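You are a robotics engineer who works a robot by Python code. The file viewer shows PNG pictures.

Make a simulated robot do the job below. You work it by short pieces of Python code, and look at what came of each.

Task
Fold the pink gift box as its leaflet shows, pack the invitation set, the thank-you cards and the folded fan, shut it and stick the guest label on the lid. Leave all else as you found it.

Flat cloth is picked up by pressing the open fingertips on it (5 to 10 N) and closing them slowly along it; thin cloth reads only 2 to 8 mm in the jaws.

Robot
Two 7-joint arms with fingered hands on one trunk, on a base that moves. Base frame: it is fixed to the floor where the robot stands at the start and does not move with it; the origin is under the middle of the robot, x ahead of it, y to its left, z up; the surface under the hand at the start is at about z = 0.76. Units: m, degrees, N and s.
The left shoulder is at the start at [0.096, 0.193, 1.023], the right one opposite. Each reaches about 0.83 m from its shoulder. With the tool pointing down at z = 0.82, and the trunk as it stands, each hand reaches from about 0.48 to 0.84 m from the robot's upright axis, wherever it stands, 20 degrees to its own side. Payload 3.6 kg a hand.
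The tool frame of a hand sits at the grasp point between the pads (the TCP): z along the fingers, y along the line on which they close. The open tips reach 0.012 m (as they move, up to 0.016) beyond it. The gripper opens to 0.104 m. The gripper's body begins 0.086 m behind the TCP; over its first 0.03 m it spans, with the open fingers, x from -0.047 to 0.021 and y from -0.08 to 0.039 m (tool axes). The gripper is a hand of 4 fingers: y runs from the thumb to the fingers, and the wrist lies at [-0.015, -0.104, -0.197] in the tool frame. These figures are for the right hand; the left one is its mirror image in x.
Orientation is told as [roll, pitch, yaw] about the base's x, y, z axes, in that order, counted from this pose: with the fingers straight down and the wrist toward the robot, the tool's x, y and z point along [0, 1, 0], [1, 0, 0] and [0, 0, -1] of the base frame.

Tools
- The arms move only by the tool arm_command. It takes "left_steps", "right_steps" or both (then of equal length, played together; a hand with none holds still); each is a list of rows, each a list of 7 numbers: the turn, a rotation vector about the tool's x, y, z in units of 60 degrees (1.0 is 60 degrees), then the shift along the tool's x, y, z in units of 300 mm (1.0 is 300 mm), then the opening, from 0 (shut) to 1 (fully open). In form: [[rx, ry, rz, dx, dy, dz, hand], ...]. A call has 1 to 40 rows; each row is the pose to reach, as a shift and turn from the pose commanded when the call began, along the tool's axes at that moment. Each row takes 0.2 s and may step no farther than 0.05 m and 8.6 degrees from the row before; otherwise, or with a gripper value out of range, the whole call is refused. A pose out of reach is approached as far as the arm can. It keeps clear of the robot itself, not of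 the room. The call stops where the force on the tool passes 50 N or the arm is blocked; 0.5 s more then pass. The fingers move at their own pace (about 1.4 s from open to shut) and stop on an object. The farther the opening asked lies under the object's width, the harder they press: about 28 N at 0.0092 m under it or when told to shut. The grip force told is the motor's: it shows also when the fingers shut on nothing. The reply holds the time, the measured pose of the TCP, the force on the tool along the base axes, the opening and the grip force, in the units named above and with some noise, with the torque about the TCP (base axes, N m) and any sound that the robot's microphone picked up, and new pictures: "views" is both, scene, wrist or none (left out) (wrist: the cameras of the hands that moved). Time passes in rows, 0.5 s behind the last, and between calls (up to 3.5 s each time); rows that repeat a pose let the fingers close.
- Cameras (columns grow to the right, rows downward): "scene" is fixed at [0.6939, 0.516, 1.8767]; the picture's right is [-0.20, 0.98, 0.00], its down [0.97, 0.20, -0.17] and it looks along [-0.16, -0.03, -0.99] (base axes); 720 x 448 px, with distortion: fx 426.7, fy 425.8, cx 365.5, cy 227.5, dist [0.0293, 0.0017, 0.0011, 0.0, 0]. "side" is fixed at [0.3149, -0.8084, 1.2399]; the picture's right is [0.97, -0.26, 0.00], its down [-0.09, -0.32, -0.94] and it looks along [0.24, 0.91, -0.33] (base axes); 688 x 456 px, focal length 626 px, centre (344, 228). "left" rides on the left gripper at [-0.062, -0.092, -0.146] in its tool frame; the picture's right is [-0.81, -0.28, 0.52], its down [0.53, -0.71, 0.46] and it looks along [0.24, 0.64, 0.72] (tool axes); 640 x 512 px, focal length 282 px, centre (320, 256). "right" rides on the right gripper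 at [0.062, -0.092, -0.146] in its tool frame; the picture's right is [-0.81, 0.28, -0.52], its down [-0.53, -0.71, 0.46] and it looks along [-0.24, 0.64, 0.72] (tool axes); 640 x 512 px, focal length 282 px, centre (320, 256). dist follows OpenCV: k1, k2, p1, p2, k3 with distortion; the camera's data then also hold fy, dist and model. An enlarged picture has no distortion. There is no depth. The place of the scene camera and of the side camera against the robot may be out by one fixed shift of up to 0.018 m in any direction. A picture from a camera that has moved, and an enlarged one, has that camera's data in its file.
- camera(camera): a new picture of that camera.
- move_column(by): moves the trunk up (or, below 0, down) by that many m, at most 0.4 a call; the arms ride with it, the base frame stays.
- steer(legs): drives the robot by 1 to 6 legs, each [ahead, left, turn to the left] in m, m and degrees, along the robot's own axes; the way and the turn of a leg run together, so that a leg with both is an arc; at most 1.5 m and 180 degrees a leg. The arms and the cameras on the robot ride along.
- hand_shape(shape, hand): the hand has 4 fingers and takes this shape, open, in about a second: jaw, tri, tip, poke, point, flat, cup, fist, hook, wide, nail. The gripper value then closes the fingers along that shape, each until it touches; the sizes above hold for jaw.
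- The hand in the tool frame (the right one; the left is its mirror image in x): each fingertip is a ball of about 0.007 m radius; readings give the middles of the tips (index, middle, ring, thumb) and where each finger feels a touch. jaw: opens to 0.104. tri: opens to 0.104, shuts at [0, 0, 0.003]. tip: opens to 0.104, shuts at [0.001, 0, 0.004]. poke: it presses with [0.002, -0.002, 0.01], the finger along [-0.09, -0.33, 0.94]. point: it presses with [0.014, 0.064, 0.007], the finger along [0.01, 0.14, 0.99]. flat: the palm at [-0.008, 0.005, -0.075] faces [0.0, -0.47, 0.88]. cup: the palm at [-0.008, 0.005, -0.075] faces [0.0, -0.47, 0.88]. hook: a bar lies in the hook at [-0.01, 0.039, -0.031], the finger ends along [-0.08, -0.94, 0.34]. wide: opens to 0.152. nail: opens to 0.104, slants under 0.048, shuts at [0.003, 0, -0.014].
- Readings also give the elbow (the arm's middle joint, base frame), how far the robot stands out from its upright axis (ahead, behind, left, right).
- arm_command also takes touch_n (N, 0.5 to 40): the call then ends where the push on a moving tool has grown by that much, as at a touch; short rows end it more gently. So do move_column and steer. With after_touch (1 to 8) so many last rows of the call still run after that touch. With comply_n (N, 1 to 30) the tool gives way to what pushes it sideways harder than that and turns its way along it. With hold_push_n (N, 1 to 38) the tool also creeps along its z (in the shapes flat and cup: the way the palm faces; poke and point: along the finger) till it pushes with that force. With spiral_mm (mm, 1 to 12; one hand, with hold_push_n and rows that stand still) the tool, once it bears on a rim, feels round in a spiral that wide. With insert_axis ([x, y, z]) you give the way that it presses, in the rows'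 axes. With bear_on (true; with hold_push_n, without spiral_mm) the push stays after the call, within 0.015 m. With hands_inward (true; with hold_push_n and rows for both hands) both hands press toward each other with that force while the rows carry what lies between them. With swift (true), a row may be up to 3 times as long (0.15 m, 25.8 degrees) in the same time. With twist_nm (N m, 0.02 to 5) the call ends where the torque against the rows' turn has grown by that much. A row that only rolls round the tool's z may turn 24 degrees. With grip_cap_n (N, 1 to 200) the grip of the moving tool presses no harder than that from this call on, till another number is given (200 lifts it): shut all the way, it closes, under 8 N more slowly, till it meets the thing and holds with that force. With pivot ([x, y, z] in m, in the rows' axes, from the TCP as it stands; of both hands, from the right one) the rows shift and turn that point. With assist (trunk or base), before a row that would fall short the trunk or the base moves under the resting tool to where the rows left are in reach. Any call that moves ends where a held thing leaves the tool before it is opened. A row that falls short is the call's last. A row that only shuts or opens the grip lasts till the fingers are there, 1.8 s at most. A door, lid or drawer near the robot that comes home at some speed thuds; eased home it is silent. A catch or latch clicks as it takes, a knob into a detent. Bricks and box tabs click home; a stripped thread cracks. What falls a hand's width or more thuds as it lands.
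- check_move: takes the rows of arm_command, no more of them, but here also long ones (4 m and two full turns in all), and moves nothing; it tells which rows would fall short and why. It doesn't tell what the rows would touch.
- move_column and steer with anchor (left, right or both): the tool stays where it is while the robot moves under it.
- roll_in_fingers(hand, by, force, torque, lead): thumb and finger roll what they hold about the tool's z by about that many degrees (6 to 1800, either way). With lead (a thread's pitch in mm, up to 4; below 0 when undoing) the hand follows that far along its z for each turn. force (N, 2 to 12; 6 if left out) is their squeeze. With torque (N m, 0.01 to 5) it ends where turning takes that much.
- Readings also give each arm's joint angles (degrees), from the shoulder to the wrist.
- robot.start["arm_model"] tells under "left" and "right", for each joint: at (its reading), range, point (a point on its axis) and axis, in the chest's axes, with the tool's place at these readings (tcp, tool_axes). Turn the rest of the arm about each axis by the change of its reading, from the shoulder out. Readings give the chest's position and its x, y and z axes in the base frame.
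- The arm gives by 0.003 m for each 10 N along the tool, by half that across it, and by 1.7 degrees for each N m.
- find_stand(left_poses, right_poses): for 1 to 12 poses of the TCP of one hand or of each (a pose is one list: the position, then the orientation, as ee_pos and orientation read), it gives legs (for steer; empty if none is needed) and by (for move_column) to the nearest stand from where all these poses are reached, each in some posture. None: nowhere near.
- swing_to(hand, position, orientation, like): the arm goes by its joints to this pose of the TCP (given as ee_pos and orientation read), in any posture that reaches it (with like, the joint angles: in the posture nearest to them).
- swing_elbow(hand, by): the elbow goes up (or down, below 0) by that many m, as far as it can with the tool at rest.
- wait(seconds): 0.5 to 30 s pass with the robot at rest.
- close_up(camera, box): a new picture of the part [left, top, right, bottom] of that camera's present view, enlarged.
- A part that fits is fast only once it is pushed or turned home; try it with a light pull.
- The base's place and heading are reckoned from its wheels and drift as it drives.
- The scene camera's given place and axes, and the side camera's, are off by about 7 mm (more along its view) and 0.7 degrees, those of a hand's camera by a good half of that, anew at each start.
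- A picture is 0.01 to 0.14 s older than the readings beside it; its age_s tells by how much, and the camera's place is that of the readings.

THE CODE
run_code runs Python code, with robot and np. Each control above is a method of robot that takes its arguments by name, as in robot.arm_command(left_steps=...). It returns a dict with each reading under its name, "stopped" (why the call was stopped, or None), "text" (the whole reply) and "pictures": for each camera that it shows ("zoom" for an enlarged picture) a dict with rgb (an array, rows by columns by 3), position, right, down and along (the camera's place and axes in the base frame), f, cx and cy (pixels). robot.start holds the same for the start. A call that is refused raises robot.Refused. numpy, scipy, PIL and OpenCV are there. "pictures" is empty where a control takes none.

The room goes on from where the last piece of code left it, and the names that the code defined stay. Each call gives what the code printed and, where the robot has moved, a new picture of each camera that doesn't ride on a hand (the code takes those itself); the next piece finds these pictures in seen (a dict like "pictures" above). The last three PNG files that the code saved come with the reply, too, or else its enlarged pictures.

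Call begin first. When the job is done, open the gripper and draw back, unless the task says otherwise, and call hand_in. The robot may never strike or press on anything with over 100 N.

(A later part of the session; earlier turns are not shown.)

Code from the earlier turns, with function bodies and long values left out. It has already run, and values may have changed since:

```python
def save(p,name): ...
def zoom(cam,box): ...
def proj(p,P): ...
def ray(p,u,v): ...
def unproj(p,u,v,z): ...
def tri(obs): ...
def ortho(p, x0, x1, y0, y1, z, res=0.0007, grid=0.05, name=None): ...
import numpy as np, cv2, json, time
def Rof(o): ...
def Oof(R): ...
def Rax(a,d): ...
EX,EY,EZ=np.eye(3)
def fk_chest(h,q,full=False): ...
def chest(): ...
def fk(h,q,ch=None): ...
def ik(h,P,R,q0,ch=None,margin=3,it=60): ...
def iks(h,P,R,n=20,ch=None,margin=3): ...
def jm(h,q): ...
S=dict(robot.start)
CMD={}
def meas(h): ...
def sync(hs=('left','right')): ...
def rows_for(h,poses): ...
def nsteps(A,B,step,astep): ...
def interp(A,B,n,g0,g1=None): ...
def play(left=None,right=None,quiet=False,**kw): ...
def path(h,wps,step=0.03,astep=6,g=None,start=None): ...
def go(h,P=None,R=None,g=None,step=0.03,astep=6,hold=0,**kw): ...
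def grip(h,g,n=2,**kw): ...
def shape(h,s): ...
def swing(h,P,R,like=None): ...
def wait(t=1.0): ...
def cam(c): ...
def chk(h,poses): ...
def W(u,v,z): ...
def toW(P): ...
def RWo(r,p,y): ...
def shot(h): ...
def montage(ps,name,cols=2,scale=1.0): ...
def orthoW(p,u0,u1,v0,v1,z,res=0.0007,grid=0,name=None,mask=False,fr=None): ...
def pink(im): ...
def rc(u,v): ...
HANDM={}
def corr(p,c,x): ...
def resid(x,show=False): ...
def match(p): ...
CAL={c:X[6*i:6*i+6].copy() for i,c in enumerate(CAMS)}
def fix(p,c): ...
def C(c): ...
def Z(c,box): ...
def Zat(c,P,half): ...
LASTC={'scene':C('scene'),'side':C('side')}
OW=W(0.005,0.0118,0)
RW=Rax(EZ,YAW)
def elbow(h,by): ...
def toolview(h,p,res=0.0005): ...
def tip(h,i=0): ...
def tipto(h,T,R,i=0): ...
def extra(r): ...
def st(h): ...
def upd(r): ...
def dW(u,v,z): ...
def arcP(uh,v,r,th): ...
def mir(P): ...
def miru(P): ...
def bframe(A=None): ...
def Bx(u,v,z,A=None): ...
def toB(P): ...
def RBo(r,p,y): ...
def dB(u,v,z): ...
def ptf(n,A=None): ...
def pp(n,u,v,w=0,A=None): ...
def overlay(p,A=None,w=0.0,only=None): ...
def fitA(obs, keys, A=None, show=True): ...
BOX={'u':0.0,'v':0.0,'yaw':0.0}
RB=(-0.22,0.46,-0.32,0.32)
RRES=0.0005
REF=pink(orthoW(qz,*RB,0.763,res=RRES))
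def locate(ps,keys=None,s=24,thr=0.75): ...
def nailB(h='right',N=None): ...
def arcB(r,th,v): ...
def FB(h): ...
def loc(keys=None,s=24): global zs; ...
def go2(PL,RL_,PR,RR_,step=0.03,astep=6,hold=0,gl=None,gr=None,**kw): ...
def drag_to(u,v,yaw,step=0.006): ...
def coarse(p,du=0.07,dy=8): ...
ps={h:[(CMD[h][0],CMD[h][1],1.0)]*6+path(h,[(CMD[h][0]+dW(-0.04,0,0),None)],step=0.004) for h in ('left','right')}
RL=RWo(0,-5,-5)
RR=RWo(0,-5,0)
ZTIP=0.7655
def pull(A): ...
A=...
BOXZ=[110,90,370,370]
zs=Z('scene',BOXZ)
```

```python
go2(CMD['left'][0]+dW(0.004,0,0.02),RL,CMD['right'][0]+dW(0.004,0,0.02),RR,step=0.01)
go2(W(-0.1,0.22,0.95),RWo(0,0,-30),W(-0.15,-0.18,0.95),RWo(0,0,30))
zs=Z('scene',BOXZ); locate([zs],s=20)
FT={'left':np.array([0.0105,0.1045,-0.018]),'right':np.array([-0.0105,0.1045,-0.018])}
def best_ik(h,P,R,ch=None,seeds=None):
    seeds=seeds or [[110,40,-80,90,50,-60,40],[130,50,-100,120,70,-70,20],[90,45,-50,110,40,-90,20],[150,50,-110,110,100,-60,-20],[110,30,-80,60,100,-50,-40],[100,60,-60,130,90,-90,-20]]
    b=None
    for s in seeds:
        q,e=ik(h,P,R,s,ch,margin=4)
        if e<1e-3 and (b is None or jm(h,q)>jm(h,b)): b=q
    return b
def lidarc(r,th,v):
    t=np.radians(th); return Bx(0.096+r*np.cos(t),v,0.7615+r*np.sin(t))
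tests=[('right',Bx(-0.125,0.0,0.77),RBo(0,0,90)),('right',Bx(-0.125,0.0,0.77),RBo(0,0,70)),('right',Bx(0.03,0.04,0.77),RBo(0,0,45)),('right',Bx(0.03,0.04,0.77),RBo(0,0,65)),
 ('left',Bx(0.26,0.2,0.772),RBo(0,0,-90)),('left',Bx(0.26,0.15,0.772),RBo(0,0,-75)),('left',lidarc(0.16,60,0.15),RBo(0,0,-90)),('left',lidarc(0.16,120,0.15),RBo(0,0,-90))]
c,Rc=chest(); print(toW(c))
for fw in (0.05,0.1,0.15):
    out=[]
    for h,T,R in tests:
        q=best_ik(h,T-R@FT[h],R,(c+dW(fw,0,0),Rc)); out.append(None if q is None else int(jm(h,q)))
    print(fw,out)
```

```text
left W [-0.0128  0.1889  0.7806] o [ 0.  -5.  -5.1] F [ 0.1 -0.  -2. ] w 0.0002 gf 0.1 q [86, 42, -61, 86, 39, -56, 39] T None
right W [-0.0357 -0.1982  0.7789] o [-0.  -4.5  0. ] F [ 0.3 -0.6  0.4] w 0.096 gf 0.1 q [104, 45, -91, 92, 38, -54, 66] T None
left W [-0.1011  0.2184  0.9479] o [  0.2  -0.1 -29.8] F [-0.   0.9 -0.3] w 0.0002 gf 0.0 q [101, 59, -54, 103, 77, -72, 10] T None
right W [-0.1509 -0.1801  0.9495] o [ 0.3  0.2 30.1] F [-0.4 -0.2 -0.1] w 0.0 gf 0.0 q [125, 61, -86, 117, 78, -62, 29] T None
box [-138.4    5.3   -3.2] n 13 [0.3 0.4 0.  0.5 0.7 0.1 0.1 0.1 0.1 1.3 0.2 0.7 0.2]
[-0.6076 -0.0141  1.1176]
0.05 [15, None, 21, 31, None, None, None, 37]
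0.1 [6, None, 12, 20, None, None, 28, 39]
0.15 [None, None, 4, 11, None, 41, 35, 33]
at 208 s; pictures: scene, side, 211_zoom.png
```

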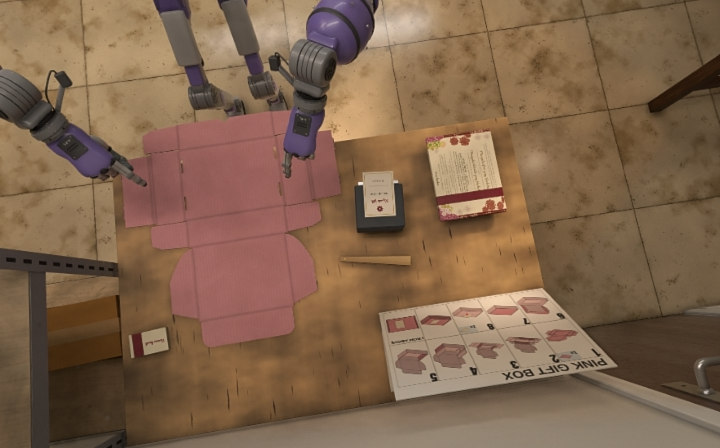

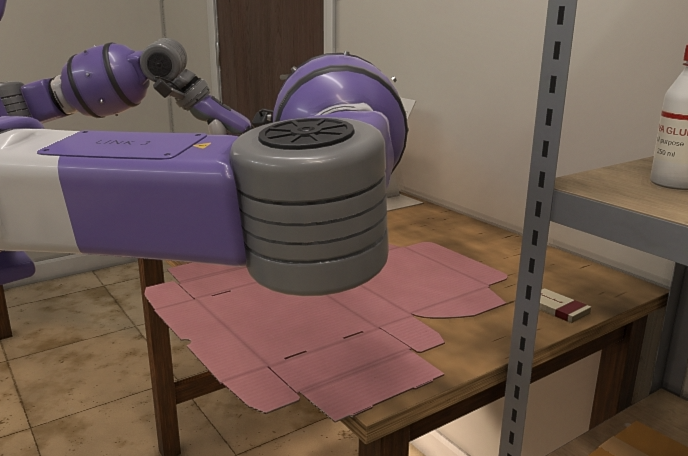

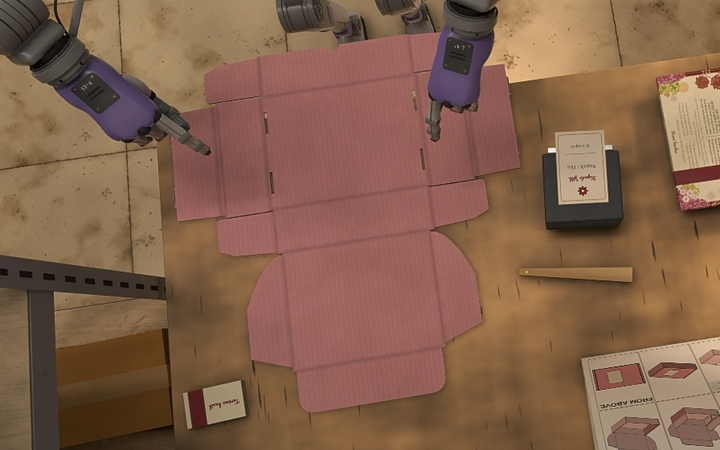

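```python
def chest_after(fw,lf,turn):
    c,Rc=chest(); x,y,hd=S['robot x, y, heading']; o=np.array([x,y,0]); Rh=Rax(EZ,hd); T=Rax(EZ,turn)
    return o+Rh@np.array([fw,lf,0])+T@(c-o), T@Rc
tests=[('right',Bx(-0.125,0.0,0.75),RBo(0,0,90)),('right',Bx(-0.125,0.03,0.75),RBo(0,0,75)),('right',Bx(0.03,0.04,0.77),RBo(0,0,45)),('right',Bx(0.03,0.04,0.77),RBo(0,0,65)),
 ('left',Bx(0.245,0.21,0.772),RBo(0,0,-70)),('left',Bx(0.26,0.15,0.772),RBo(0,0,-70)),('left',lidarc(0.16,45,0.15),RBo(0,0,-80)),('left',lidarc(0.16,80,0.15),RBo(0,0,-90)),('left',lidarc(0.16,125,0.15),RBo(0,0,-90))]
for leg in ((0.06,0.03,-15),(0.06,0.06,-20),(0.08,0.06,-20),(0.05,0.08,-25),(0.1,0,0)):
    out=[]
    for h,T,R in tests:
        q=best_ik(h,T-R@FT[h],R,chest_after(*leg)); out.append(None if q is None else (int(jm(h,q)),int(q[3])))
    print(leg,out)
```

```text
(0.06, 0.03, -15) [(26, 117), (16, 127), (29, 114), (40, 103), None, (20, 22), (34, 48), (35, 70), (40, 103)]
(0.06, 0.06, -20) [(30, 113), (19, 124), (31, 112), (44, 99), (32, 34), (39, 41), (39, 58), (36, 77), (35, 108)]
(0.08, 0.06, -20) [(26, 117), (15, 128), (27, 116), (39, 104), (46, 48), (49, 52), (42, 66), (37, 83), (30, 113)]
(0.05, 0.08, -25) [(37, 106), (25, 118), (37, 106), (43, 92), (37, 39), (42, 44), (41, 60), (37, 79), (33, 110)]
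(0.1, 0, 0) [(8, 135), None, (12, 131), (20, 123), None, None, (36, 44), (33, 67), (40, 101)]
at 208 s; pictures: none, as the robot has not moved
```

```python
src5=r'''
DR=np.eye(3); DT=np.zeros(3)
def fix(p,c):
    q=corr(p,c,CAL[c]); q['cam']=c
    if c in ('scene','side'):
        q['position']=DR@q['position']+DT
        for k in ('right','down','along'): q[k]=DR@q[k]
    return q
def shift_frames(A0,A1):
    # box seen at A0 by the fixed cameras lies at A1 for the wrist cameras
    global DR,DT,OW,RW,LASTC
    o0,R0=bframe(A0); o1,R1=bframe(A1); T=R1@R0.T; t=o1-T@o0
    DR=T@DR; DT=T@DT+t; OW=T@OW+t; RW=T@RW
    BOX.update(u=A0['u'],v=A0['v'],yaw=A0['yaw'])
    LASTC={'scene':C('scene'),'side':C('side')}
    print('frame shift mm',((o1-o0)@RW*1000).round(1),'deg',round(A1['yaw']-A0['yaw'],2))
def masked(p):
    q=dict(p); im=p['rgb'].copy(); im[HANDM[p['cam']]>0]=(128,40,128); q['rgb']=im; return q
def walk(legs,**kw):
    r=upd(robot.steer(legs=legs,**kw)); sync(); print(S['robot x, y, heading'],r['stopped'],extra(r)); return r
'''
open('lib5.py','w').write(src5); exec(src5)
shape('left','flat'); shape('right','flat')
walk([[0.06,0.07,0],[0,0,-22]])
go2(Bx(0.02,0.2,0.93),RBo(0,10,-50),Bx(-0.1,-0.2,0.93),RBo(0,0,45))
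wait(0.5); pl=C('left'); pr=C('right')
A0=dict(BOX)
locate([masked(pl)],s=30); BOX.update(A0); locate([masked(pr)],s=30); BOX.update(A0)
montage([overlay(pl,w=0.0015),overlay(pr,w=0.0015)],'a.png')
```

```text
[-0.0033, -0.0286, 2.3] None 
left W [-0.1065  0.2037  0.931 ] o [  0.2   9.9 -53.1] F [-0.7 -0.7 -0.2] w 0.0002 gf 0.1 q [91, 90, -51, 124, 93, -69, 2] T None
right W [-0.2497 -0.1886  0.9306] o [ 0.1  0.1 41.8] F [-0.5  0.8  0.5] w 0.0001 gf 0.0 q [124, 62, -87, 130, 90, -56, 6] T None
box [-136.8    9.3   -3. ] n 10 [0.4 0.2 0.2 0.7 0.5 1.  0.7 0.1 8.3 0.8]
box [-138.9    9.1   -2.9] n 10 [ 0.2  0.4  0.1  0.   3.8  1.8  0.7  1.7 14.9  1.8]
at 214 s; pictures: scene, side, a.png
```

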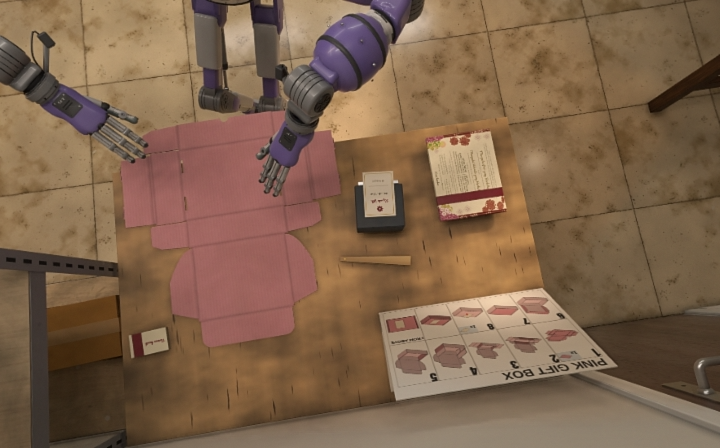

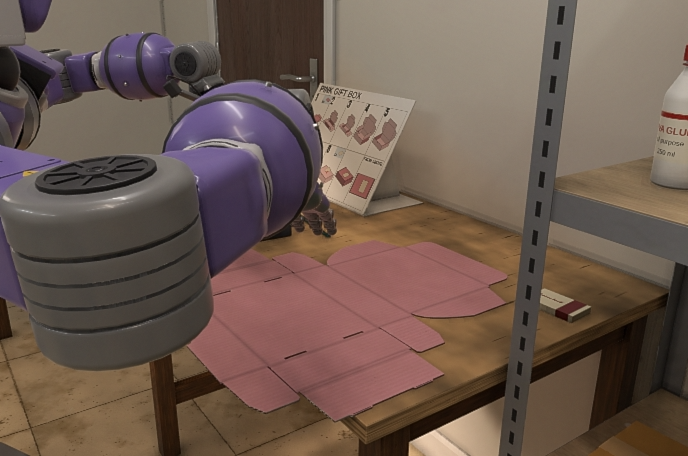

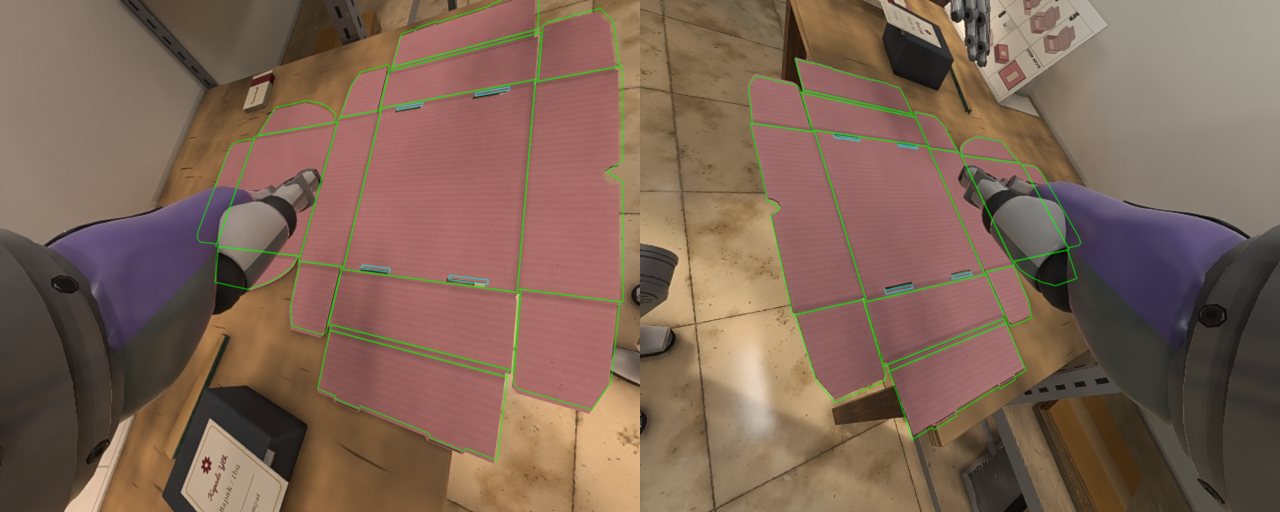

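```python
shift_frames(A0,dict(A0,u=-0.1378,v=0.0092,yaw=-2.95))
RL=RBo(0,-3,-70); RR=RBo(0,0,85)
def ftp(h,T,R): return np.asarray(T)-R@FT[h]
go2(ftp('left',Bx(0.235,0.205,0.86),RL),RL,ftp('right',Bx(-0.125,0.0,0.85),RR),RR)
go2(ftp('left',Bx(0.235,0.205,0.785),RL),RL,ftp('right',Bx(-0.125,0.0,0.78),RR),RR)
print(toB(tip('left',1)),toB(tip('right',1)))
for z in (0.764,0.758,0.753):
    go('right',ftp('right',Bx(-0.125,0.0,z),RR),RR,step=0.002,hold=3)
pl=C('left'); a=Z('side',[330,190,560,343])
montage([overlay(pl,w=0.0015),overlay(a,w=0.0015)],'a.png')
```

```text
frame shift mm [0.7 3.9 0. ] deg 0.28
left W [0.0669 0.2922 0.8359] o [ -0.2  -2.8 -73.1] F [ 0.4 -0.4  0.2] w 0.0002 gf 0.1 q [89, 67, -53, 56, 114, -73, -72] T None
right W [-0.2891 -0.0892  0.8315] o [-0.1  0.  81.5] F [0.6 0.6 0. ] w 0.0001 gf 0.1 q [110, 45, -93, 125, 93, -52, -29] T None
left W [0.0665 0.2924 0.762 ] o [ -0.2  -2.9 -73.1] F [ 0.9  0.3 -0.2] w 0.0002 gf 0.0 q [82, 62, -52, 48, 116, -69, -80] T None
right W [-0.2888 -0.0933  0.7615] o [-0.1 -0.1 81.5] F [ 0.4 -0.3 -0.9] w 0.0001 gf 0.0 q [103, 44, -97, 120, 87, -46, -34] T None
[0.234  0.2034 0.7864] [-0.1238 -0.0035  0.7811]
right W [-0.2884 -0.0898  0.7471] o [-0.2 -0.3 81.3] F [-0.1 -0.9  2.1] w 0.0001 gf 0.0 q [101, 43, -98, 118, 86, -45, -35] T [None, [-0.0112, 0.1069, -0.0148], None, None]
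right W [-0.2888 -0.091   0.7399] o [-0.3 -0.5 81.4] F [-0.2 -0.8  2.1] w 0.0001 gf 0.0 q [100, 43, -98, 118, 85, -44, -35] T [None, None, [-0.0327, 0.0978, -0.0202], None]
right W [-0.2873 -0.0899  0.7364] o [-0.4 -0.5 81.5] F [-0.4  1.   3. ] w 0.0001 gf 0.0 q [100, 43, -98, 117, 85, -44, -36] T [None, [-0.0119, 0.1065, -0.0139], [-0.0343, 0.0982, -0.0178], None]
at 223 s; pictures: scene, side, a.png
```

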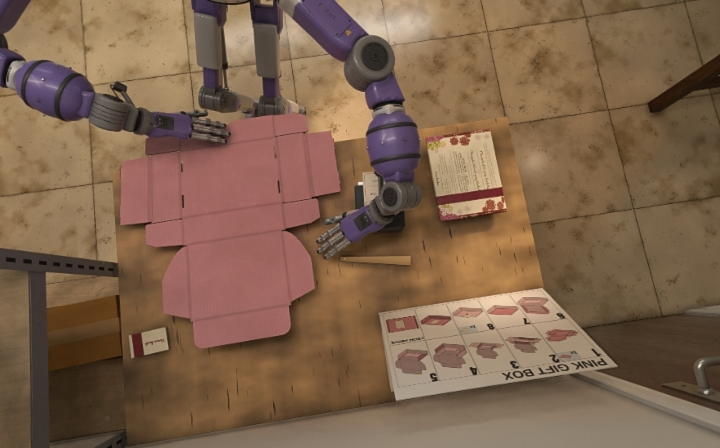

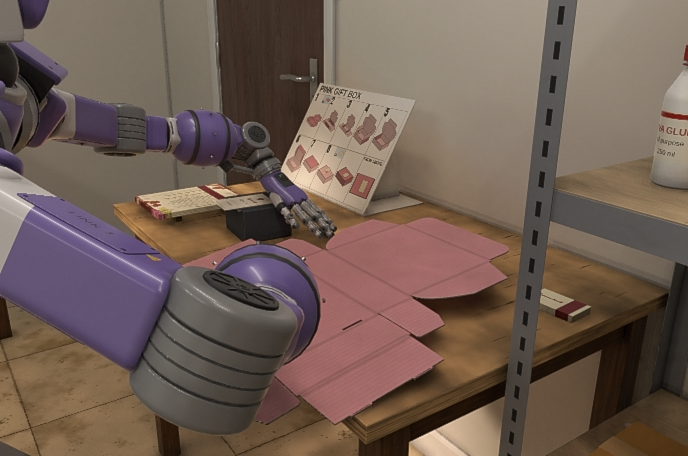

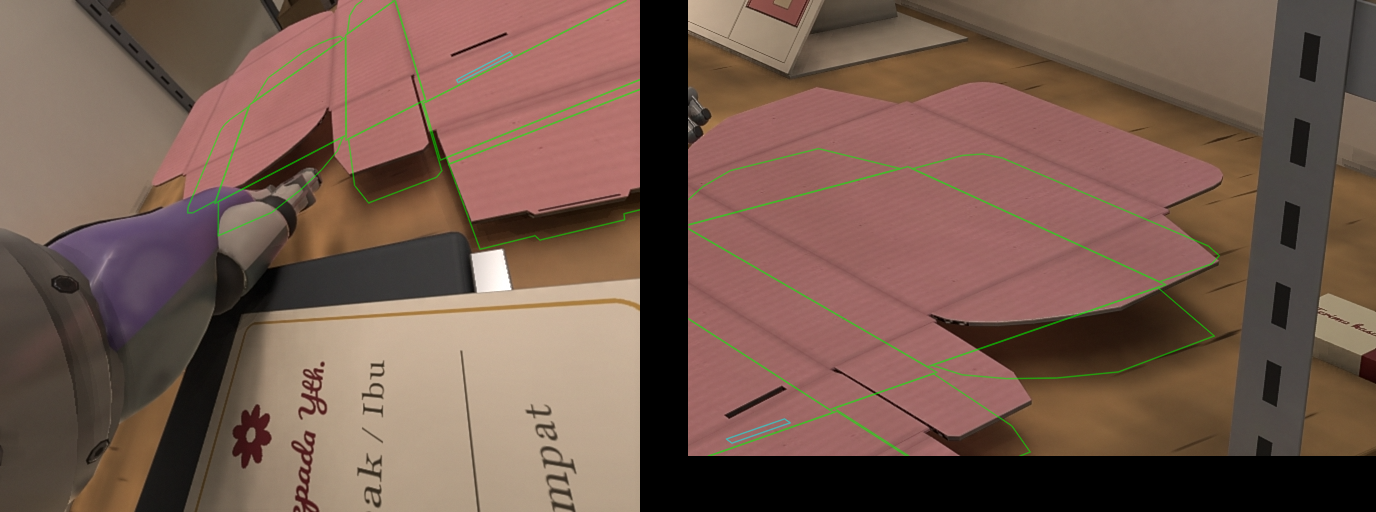

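```python
go('right',ftp('right',Bx(-0.125,0.0,0.749),RR),RR,step=0.002,hold=2)
go('left',ftp('left',Bx(0.238,0.198,0.772),RL),RL,step=0.005,hold=1)
go('left',ftp('left',Bx(0.257,0.146,0.770),RL),RL,step=0.005,hold=3)
print(toB(tip('left',0)),toB(tip('left',1)),toB(tip('left',2)),toB(tip('left',3)))
pl=C('left'); a=Z('scene',[230,170,400,300])
montage([pl,a],'a.png')
```

```text
right W [-0.2884 -0.0898  0.7316] o [-0.4 -0.7 81.5] F [0.3 0.5 3.7] w 0.0001 gf 0.0 q [99, 43, -98, 117, 85, -44, -36] T [None, [-0.0127, 0.1047, -0.013], [-0.0338, 0.0976, -0.0192], None]
left W [0.0689 0.2856 0.7571] o [ -0.1  -2.9 -73.1] F [-3.4 -0.2 11.4] w 0.0002 gf 0.0 q [82, 60, -52, 47, 115, -68, -81] T [None, None, None, [-0.0105, -0.0169, -0.0793]]
left W [0.0863 0.234  0.7477] o [ -0.1  -2.9 -73.1] F [ 0.3 -0.  -0.2] w 0.0002 gf 0.0 q [86, 54, -56, 46, 112, -65, -77] T None
[0.233  0.1477 0.7763] [0.257  0.1462 0.7721] [0.2758 0.1624 0.7766] [0.1924 0.1757 0.7981]
at 230 s; pictures: scene, side, a.png
```

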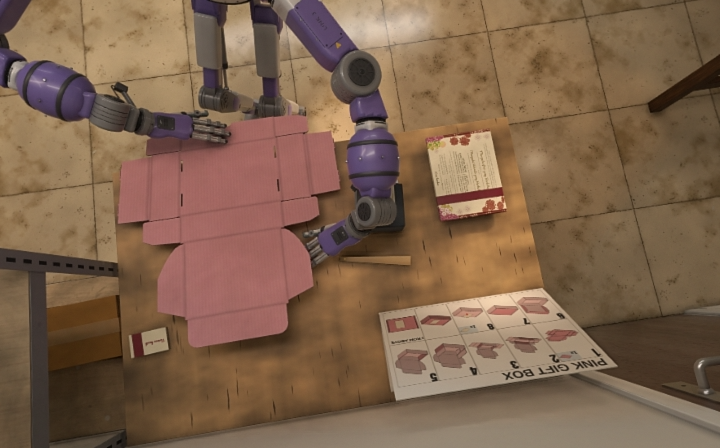

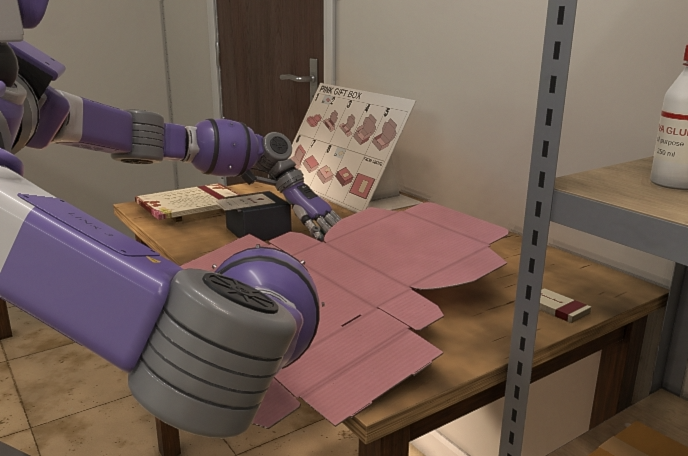

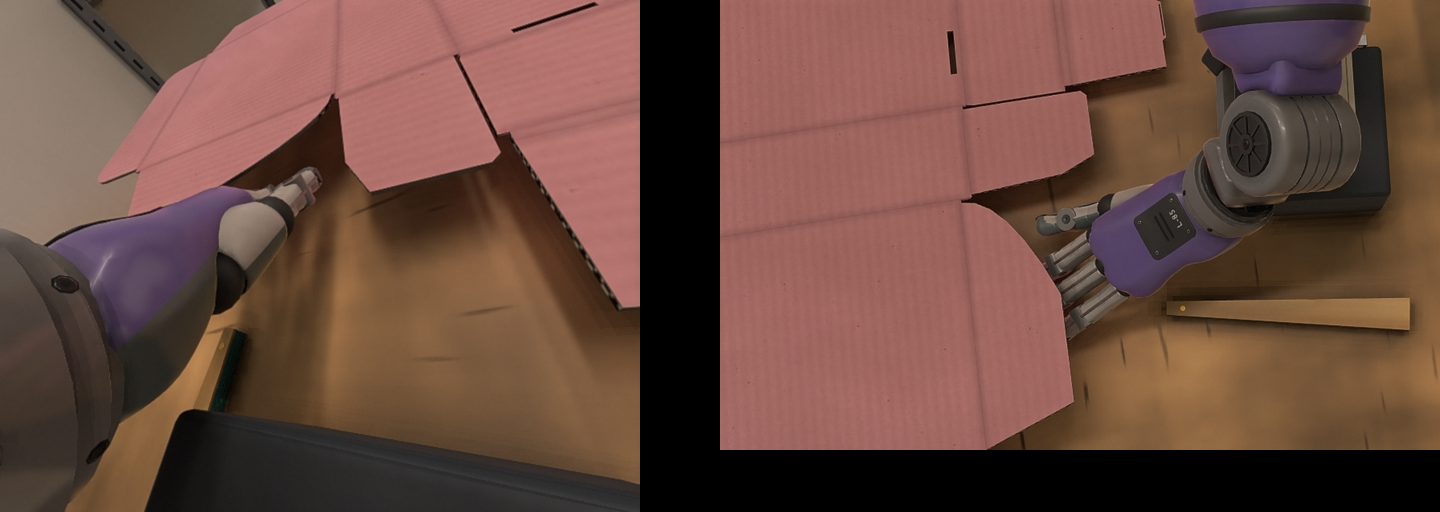

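```python
RL=RBo(0,-9,-70)
go('left',ftp('left',Bx(0.257,0.138,0.785),RL),RL,step=0.005,hold=1)
go('right',ftp('right',Bx(-0.125,0.0,0.785),RR),RR,step=0.004)
RR=RBo(0,-8,60)
play(right=path('right',[(ftp('right',Bx(-0.06,0.02,0.81),RR),RR),(ftp('right',Bx(0.025,0.045,0.80),RR),RR)]))
a=Z('scene',[110,90,370,370])
go('right',ftp('right',Bx(0.025,0.045,0.765),RR),RR,step=0.003,hold=3)
pl=C('left'); b=Z('scene',[110,90,370,370])
montage([overlay(a),overlay(b)],'a.png')
```

```text
left W [0.0867 0.222  0.7524] o [  0.1  -8.6 -73. ] F [ 0.9 -0.1  0.6] w 0.0002 gf 0.0 q [83, 55, -52, 47, 117, -64, -80] T None
right W [-0.289  -0.0895  0.767 ] o [-0.2  0.  81.4] F [-0.5 -0.9  0.6] w 0.0001 gf 0.0 q [102, 44, -96, 120, 86, -48, -32] T None
right W [-0.1737 -0.0295  0.7693] o [ 0.2 -8.  56.8] F [ 0.2  0.1 -0.3] w 0.0001 gf 0.0 q [99, 30, -92, 106, 67, -38, 0] T None
right W [-0.1744 -0.0294  0.7348] o [-0.1 -9.2 56.6] F [ 0.4 -1.8  5.6] w 0.0001 gf 0.1 q [94, 30, -93, 103, 64, -34, -3] T [None, [-0.011, 0.1069, -0.0167], [-0.0328, 0.0955, -0.0178], None]
at 239 s; pictures: scene, side, a.png
```

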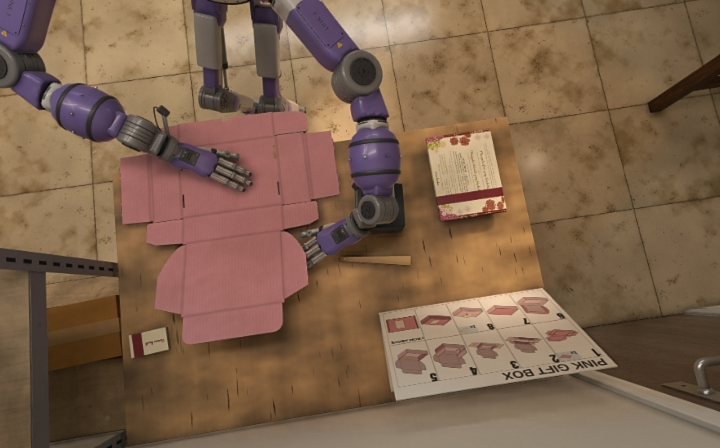

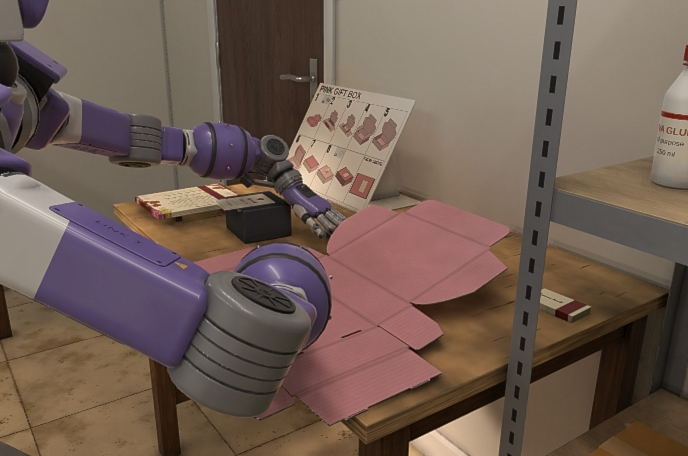

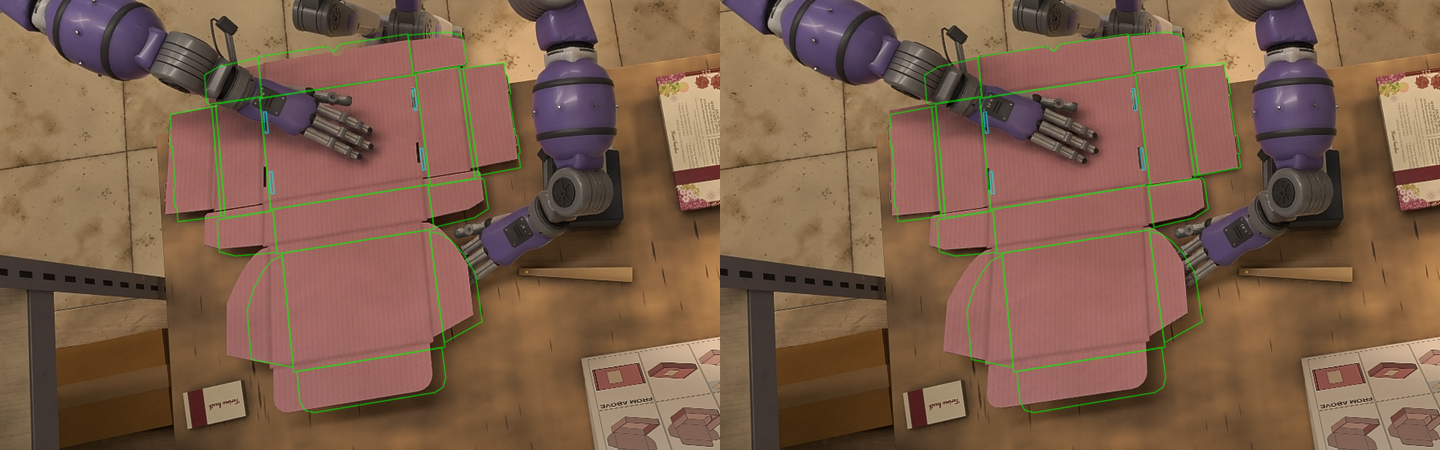

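```python
go('right',CMD['right'][0]-[0,0,0.003],hold=3)
def lidpose(th,v=0.138,r=0.163):
    yaw=np.interp(th,[8,30,70,130],[-70,-74,-88,-90]); R=RBo(0,-10,yaw)
    return ftp('left',lidarc(r,th,v),R),R
for seg in ((12,18,24),(30,36,42),(48,54,60)):
    ps=path('left',[lidpose(t) for t in seg],step=0.008); play(left=ps+ps[-1:]*3); print('   R',FB('right').round(1))
a=Z('scene',[110,90,370,370]); b=Z('side',[300,120,560,380]); pl=C('left'); pr=C('right')
montage([a,b,pl,pr],'a.png')
```

```text
right W [-0.1745 -0.0285  0.7313] o [ 0.1 -9.2 56.6] F [-0.4  1.4  5.3] w 0.0001 gf 0.1 q [94, 30, -93, 103, 64, -34, -3] T [None, [-0.0108, 0.1057, -0.015], None, None]
left W [0.0787 0.2233 0.7924] o [  0.   -9.5 -75.8] F [ 1.9  1.1 -2.1] w 0.096 gf 0.1 q [84, 58, -51, 53, 117, -68, -77] T [[-0.0156, 0.0918, -0.0476], None, None, None]
   R [ 0.5 -1.3  7.3]
left W [0.0612 0.2288 0.8353] o [ -0.2  -9.8 -81.2] F [ 0.9  1.9 -2.9] w 0.096 gf 0.1 q [88, 63, -53, 59, 120, -73, -76] T [[-0.0165, 0.1003, -0.0309], None, None, None]
   R [-1.4 -1.3  7.9]
left W [0.0327 0.2332 0.8683] o [ -0.2  -9.8 -87.1] F [ 2.   0.8 -0.8] w 0.096 gf 0.0 q [88, 68, -51, 66, 121, -78, -76] T [[-0.0175, 0.1043, -0.0248], None, None, None]
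   R [-1.5 -2.5  8.4]
at 248 s; pictures: scene, side, a.png
```

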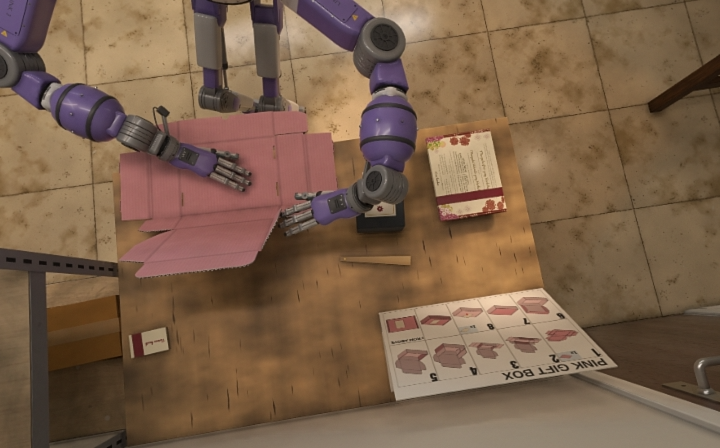

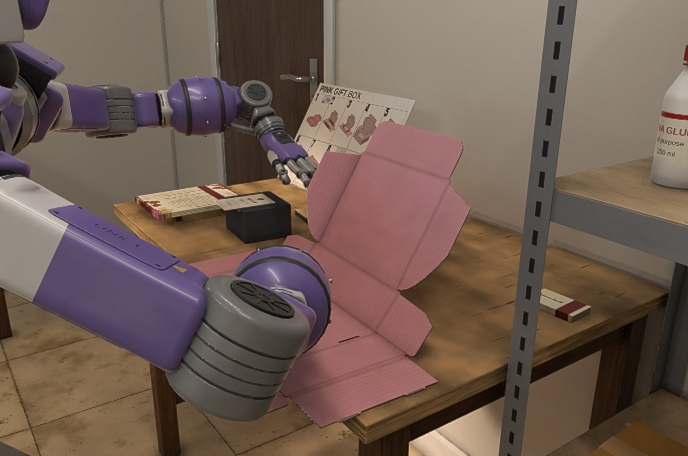

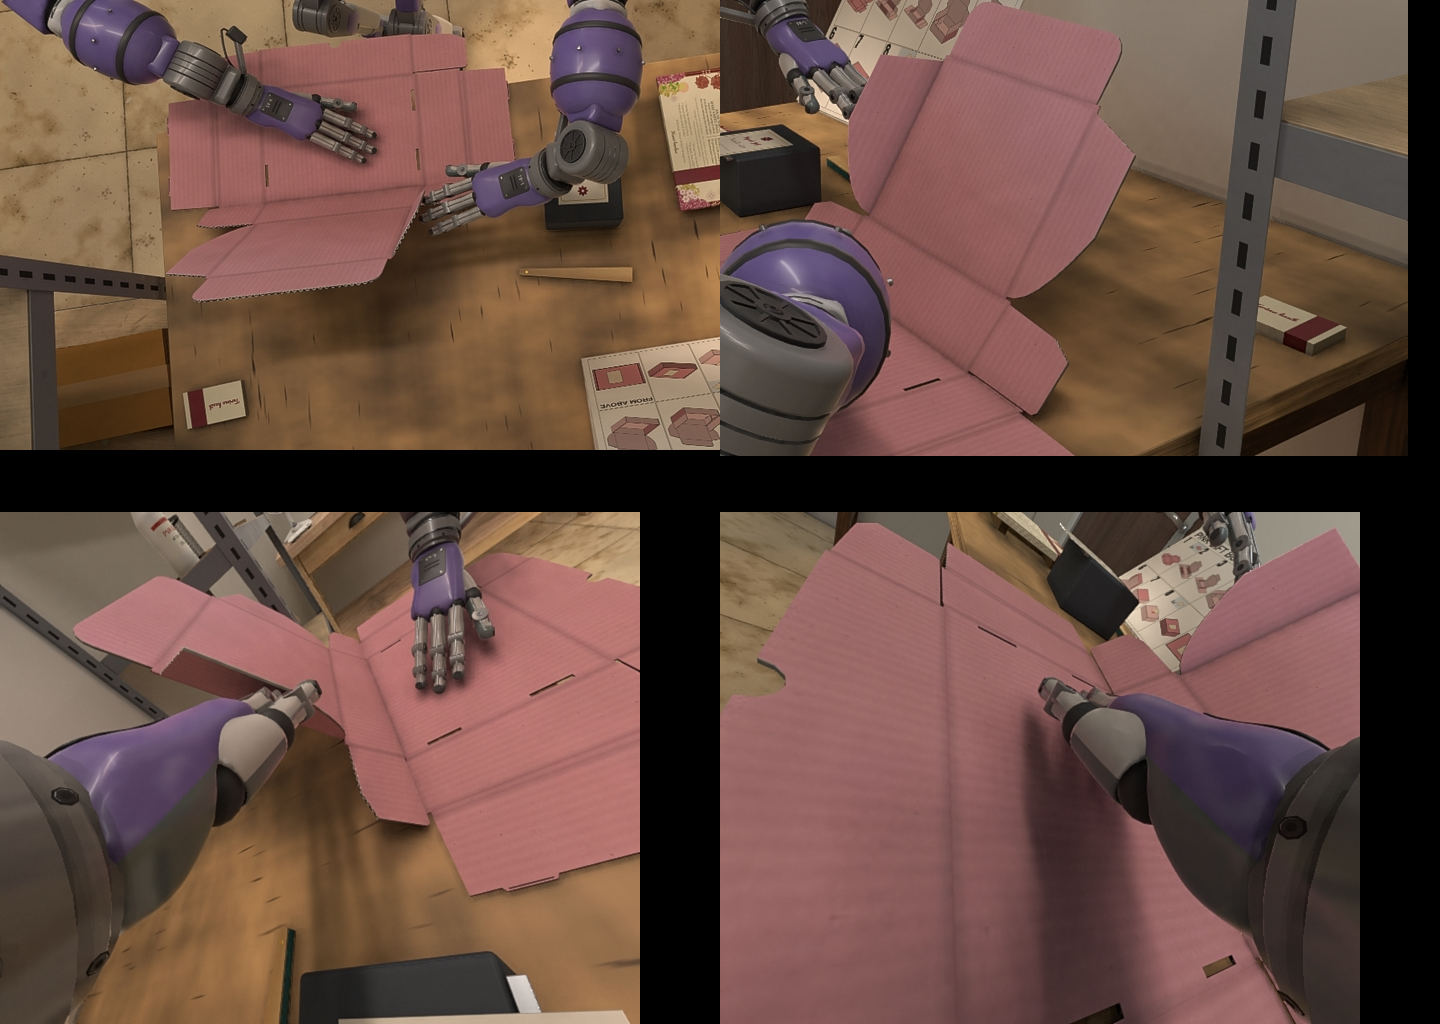

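```python
w=0.0015
obs=[(b,'lid',(0.361,-0.12,w),(380,104)),(b,'lid',(0.361,0.12,w),(226,55)),(b,'fL',(0.331,0.184,w),(163,56)),(b,'fR',(0.331,-0.184,w),(414,157)),(b,'B',(0.1706,-0.124,w),(288,297)),(b,'base',(0.052,-0.125,w),(202,385)),
(a,'base',(0.052,0.125,w),(417,158)),(a,'base',(-0.052,0.125,w),(413,99)),(a,'base',(0.052,-0.125,w),(267,176)),(a,'fR',(0.331,-0.184,w),(167,273)),(pl,'fL',(0.331,0.184,w),(181,137)),(pl,'B',(0.1706,0.124,w),(344,225))]
BOX.update(fitA(obs,['u','v','yaw','B','lid','fL','fR']))
montage([overlay(a,w=w),overlay(b,w=w)],'a.png')
def inpanel(n,P):
    R,t=ptf(n); return (np.asarray(P)-t)@R
for i in range(4): print(toB(tip('left',i)),inpanel('fL',tip('left',i)))
print(toB(pp('fL',0.253,0.184)))
```

```text
{'u': -0.1455, 'v': 0.0008, 'yaw': -6.0275, 'B': 51.0518, 'lid': 7.8079, 'fL': 49.994, 'fR': -0.0504} res mm [1.1 1.6 2.8 2.4 2.1 1.1 1.7 0.6 1.8 2.1 0.4 4.6]
[0.1547 0.1582 0.9106] [ 0.2547  0.1729 -0.0055]
[0.1797 0.152  0.9066] [ 0.2642  0.1509 -0.0158]
[0.1999 0.1645 0.9085] [ 0.2762  0.1464 -0.0359]
[0.1204 0.1959 0.925 ] [ 0.2493  0.2253 -0.0107]
[0.1435 0.1611 0.9154]
at 248 s; pictures: a.png
```

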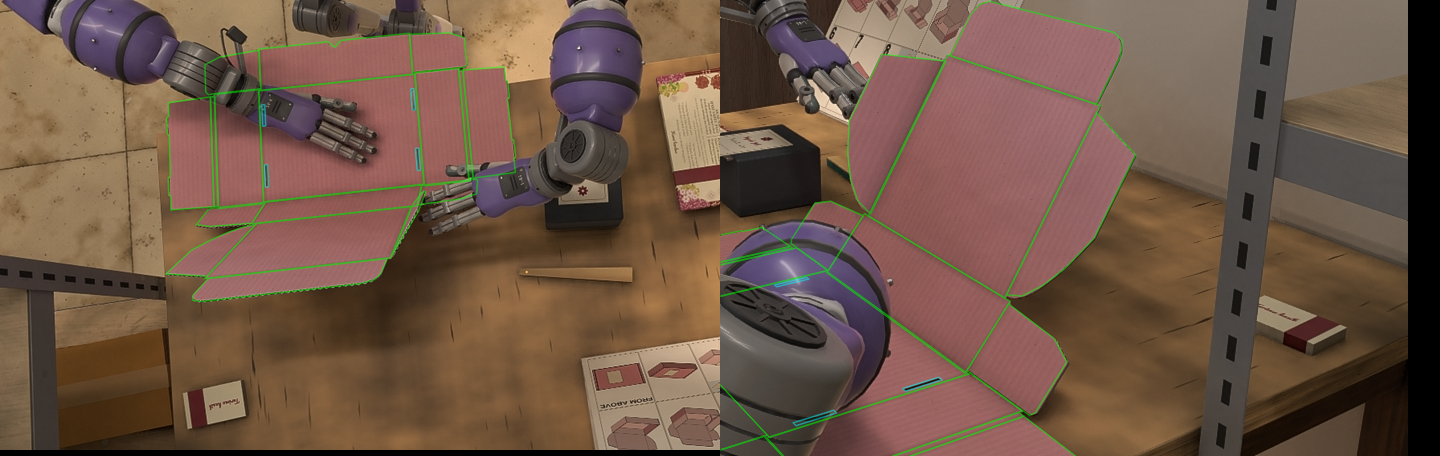

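```python
R=CMD['left'][1]
play(left=path('left',[(CMD['left'][0]+dB(0.035,0.015,-0.02),R),(CMD['left'][0]+dB(0.04,0.07,0.0),R)],step=0.006))
wait(1.5)
a=Z('scene',[110,90,370,370]); b=Z('side',[300,120,560,380]); pl=C('left'); pr=C('right')
montage([overlay(a,w=w),overlay(b,w=w)],'a.png')
```

```text
left W [0.0793 0.2989 0.8682] o [ -0.2  -9.9 -87.4] F [-0.1 -1.5  0.7] w 0.0 gf 0.2 q [106, 52, -53, 20, 110, -97, -98] T None
at 253 s; pictures: scene, side, a.png
```

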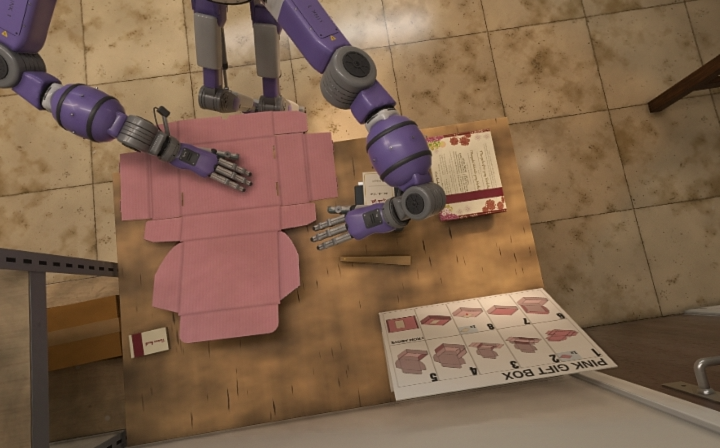

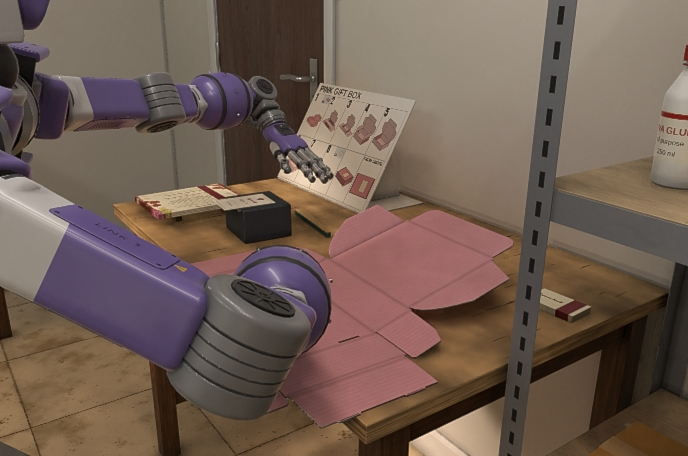

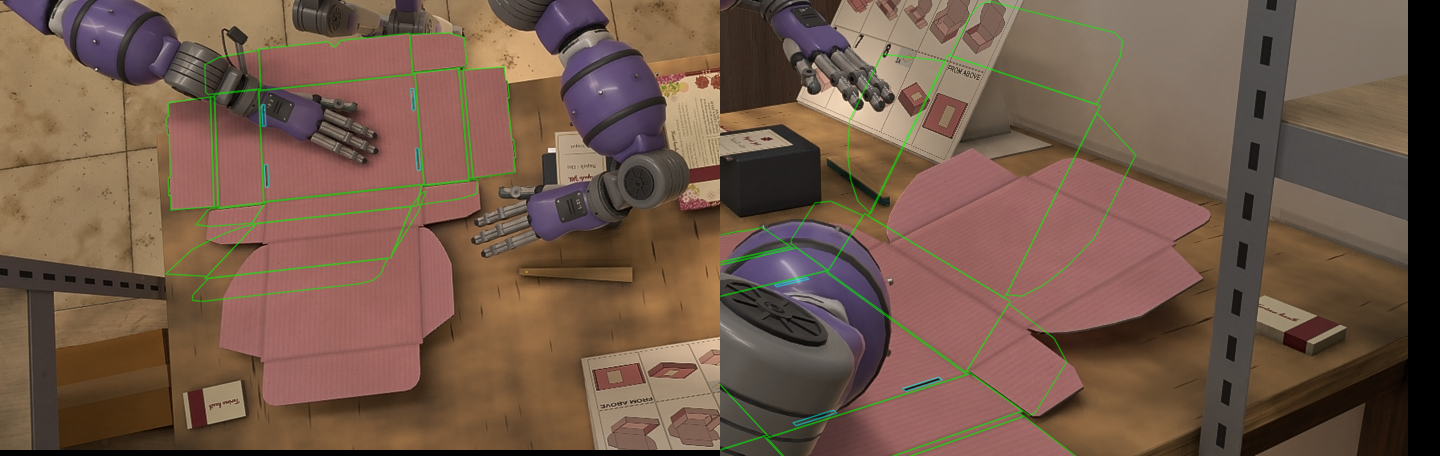

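```python
obs=[(b,'lid',(0.361,-0.12,w),(456,245)),(b,'lid',(0.361,0.12,w),(306,176)),(b,'fL',(0.331,0.184,w),(251,149)),(b,'fR',(0.331,-0.184,w),(483,279)),(b,'B',(0.1706,-0.124,w),(309,331)),
(a,'fR',(0.331,-0.184,w),(220,347)),(a,'fL',(0.331,0.184,w),(454,312))]
BOX.update(fitA(obs,['B','lid','fL','fR']))
montage([overlay(a,w=w),overlay(b,w=w)],'a.png')
```

```text
{'B': 14.3049, 'lid': -0.2704, 'fL': 29.9127, 'fR': -0.9412} res mm [1.9 0.7 1.8 0.9 0.8 1.6 3.1]
at 253 s; pictures: a.png
```

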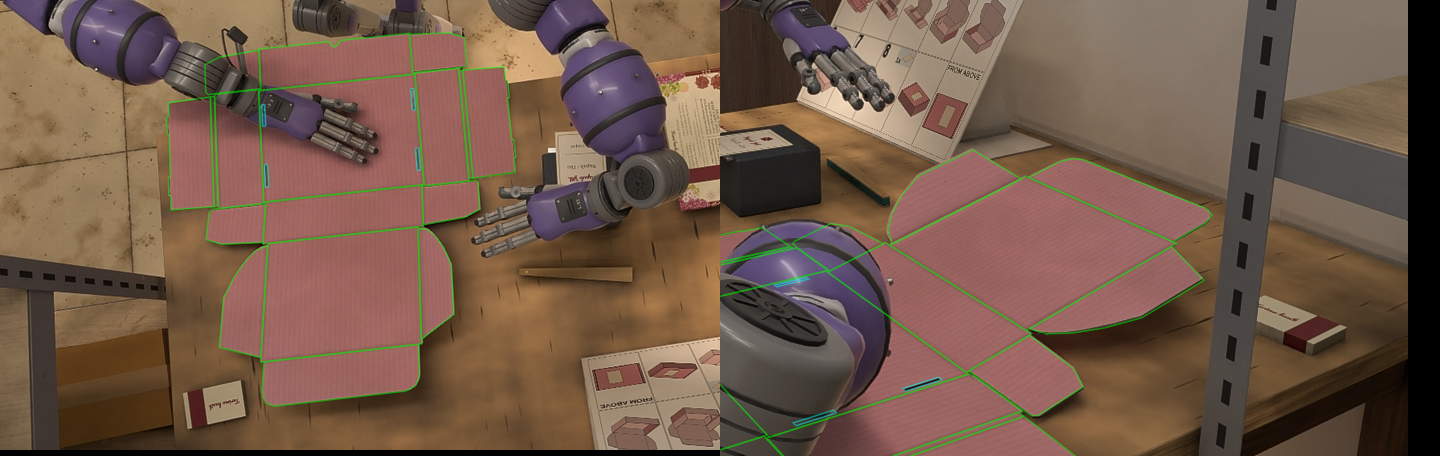

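```python
RR=RBo(0,-13,42)
print(best_ik('right',ftp('right',Bx(0.02,0.055,0.767),RR),RR))
go('right',CMD['right'][0]+[0,0,0.025],step=0.01,quiet=True)
go('right',ftp('right',Bx(0.02,0.055,0.78),RR),RR)
go('right',ftp('right',Bx(0.02,0.055,0.76),RR),RR,step=0.003,touch_n=3)
play(right=[(CMD['right'][0],RR,1.0)]*12,hold_push_n=12,bear_on=True)
TH=np.array(S['left_fingertips'][3]); print(TH, toW(S['right_elbow']))
RL=RBo(0,-8,-68)
def thp(T,R): return np.asarray(T)-R@TH
for T in (Bx(0.21,0.20,0.83),Bx(0.21,0.17,0.805),Bx(0.21,0.115,0.795)):
    P=thp(T,RL); print(best_ik('left',P,RL), 'thumb base',toW(P+RL@np.array([-0.0105,-0.017,-0.079])),'heel',toW(P+RL@np.array([0,-0.08,-0.12])),'mid',toB(P+RL@FT['left']))
```

```text
[ 85.2647  28.2594 -93.9534 116.4606  16.2126 -46.8895  48.2993]
right W [-0.2039  0.0042  0.7378] o [ -0.2 -13.3  35.9] F [-0.3 -0.3 -0.1] w 0.0001 gf 0.1 q [76, 28, -83, 118, 20, -51, 37] T None
  stopped: stopped in row 7 (right hand): the force on the tool changed by as much as was asked; the commanded pose now lies on the row's line, as far along as the tool got
right W [-0.2053  0.0031  0.7227] o [ -0.2 -13.7  36. ] F [-0.  -0.5  2.7] w 0.0001 gf 0.0 q [74, 29, -83, 116, 18, -48, 36] T [None, [-0.0097, 0.1063, -0.0157], None, None]
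right W [-0.2051  0.0049  0.7211] o [ -0.3 -14.8  36.1] F [ 4.1  1.5 14.8] w 0.0962 gf 0.0 q [73, 29, -83, 116, 16, -47, 36] T [[0.0116, 0.0938, -0.0194], [-0.0111, 0.1052, -0.0162], [-0.0319, 0.0952, -0.0179], None]
[-0.0405  0.0572 -0.0475] [-0.4722 -0.3417  0.8951]
[ 89.6686  46.9882 -40.7163  30.4205 103.912  -75.5111 -85.3582] thumb base [0.0917 0.2607 0.8509] heel [0.0831 0.3291 0.8827] mid [0.2764 0.1719 0.8074]
[ 93.5399  48.6686 -67.3168  33.9255 126.0549 -64.9766 -86.3497] thumb base [0.0886 0.2309 0.8259] heel [0.08   0.2993 0.8577] mid [0.2764 0.1419 0.7824]
[ 83.345   43.699  -42.961   43.5262 102.5012 -64.5809 -75.024 ] thumb base [0.0828 0.1762 0.8159] heel [0.0742 0.2446 0.8477] mid [0.2764 0.0869 0.7724]
at 261 s; pictures: scene, side
```

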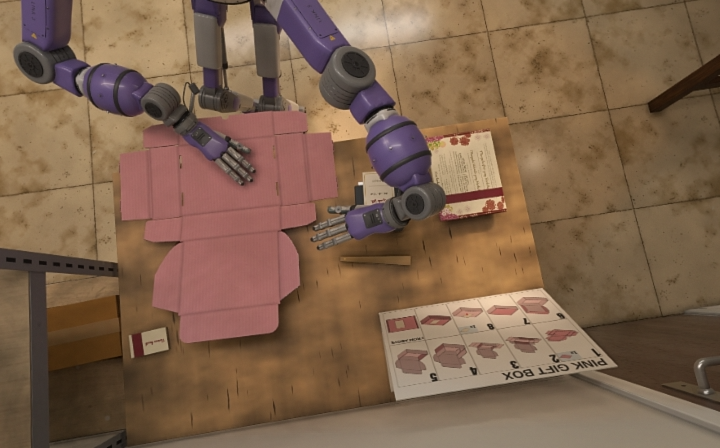

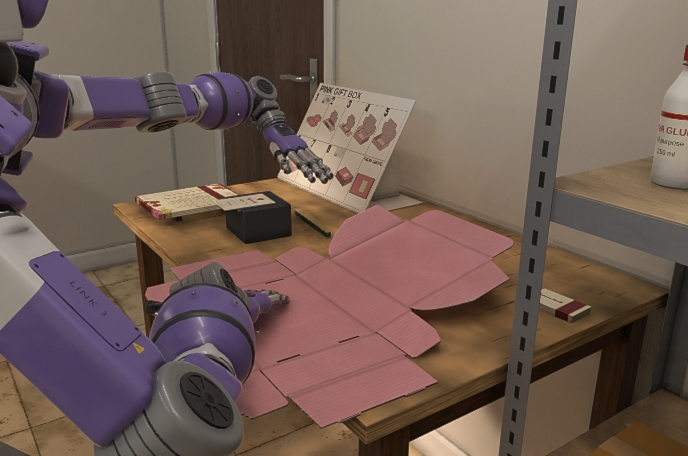

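```python
RL=RBo(0,-5,-66)
go('left',thp(Bx(0.222,0.235,0.87),RL),RL)
go('left',thp(Bx(0.222,0.225,0.838),RL),RL,step=0.01,touch_n=5)
r=play(left=path('left',[(thp(Bx(0.224,0.178,0.806),RL),RL),(thp(Bx(0.224,0.145,0.801),RL),RL),(thp(Bx(0.22,0.11,0.801),RL),RL)],step=0.005),touch_n=5)
print([toB(tip('left',i)) for i in range(4)])
a=Z('scene',[110,90,370,370]); pl=C('left')
montage([overlay(a,w=w),overlay(pl,w=w)],'a.png')
```

```text
left W [0.1227 0.2744 0.8194] o [ -0.1  -4.7 -71.7] F [ 0.   0.1 -0.1] w 0.0 gf 0.1 q [103, 47, -53, 18, 106, -80, -87] T None
left W [0.119  0.2647 0.7891] o [  0.   -4.8 -71.8] F [-0.5 -0.6  0.5] w 0.0 gf 0.1 q [100, 45, -53, 17, 108, -78, -90] T None
left W [0.1072 0.1517 0.7503] o [ -0.1  -4.9 -71.8] F [ 0.   1.3 -0.8] w 0.0 gf 0.0 q [88, 45, -52, 44, 104, -62, -70] T None
[array([0.263 , 0.0861, 0.7831]), array([0.2885, 0.0869, 0.7779]), array([0.3047, 0.1039, 0.7826]), array([0.2203, 0.1118, 0.8026])]
at 270 s; pictures: scene, side, a.png
```

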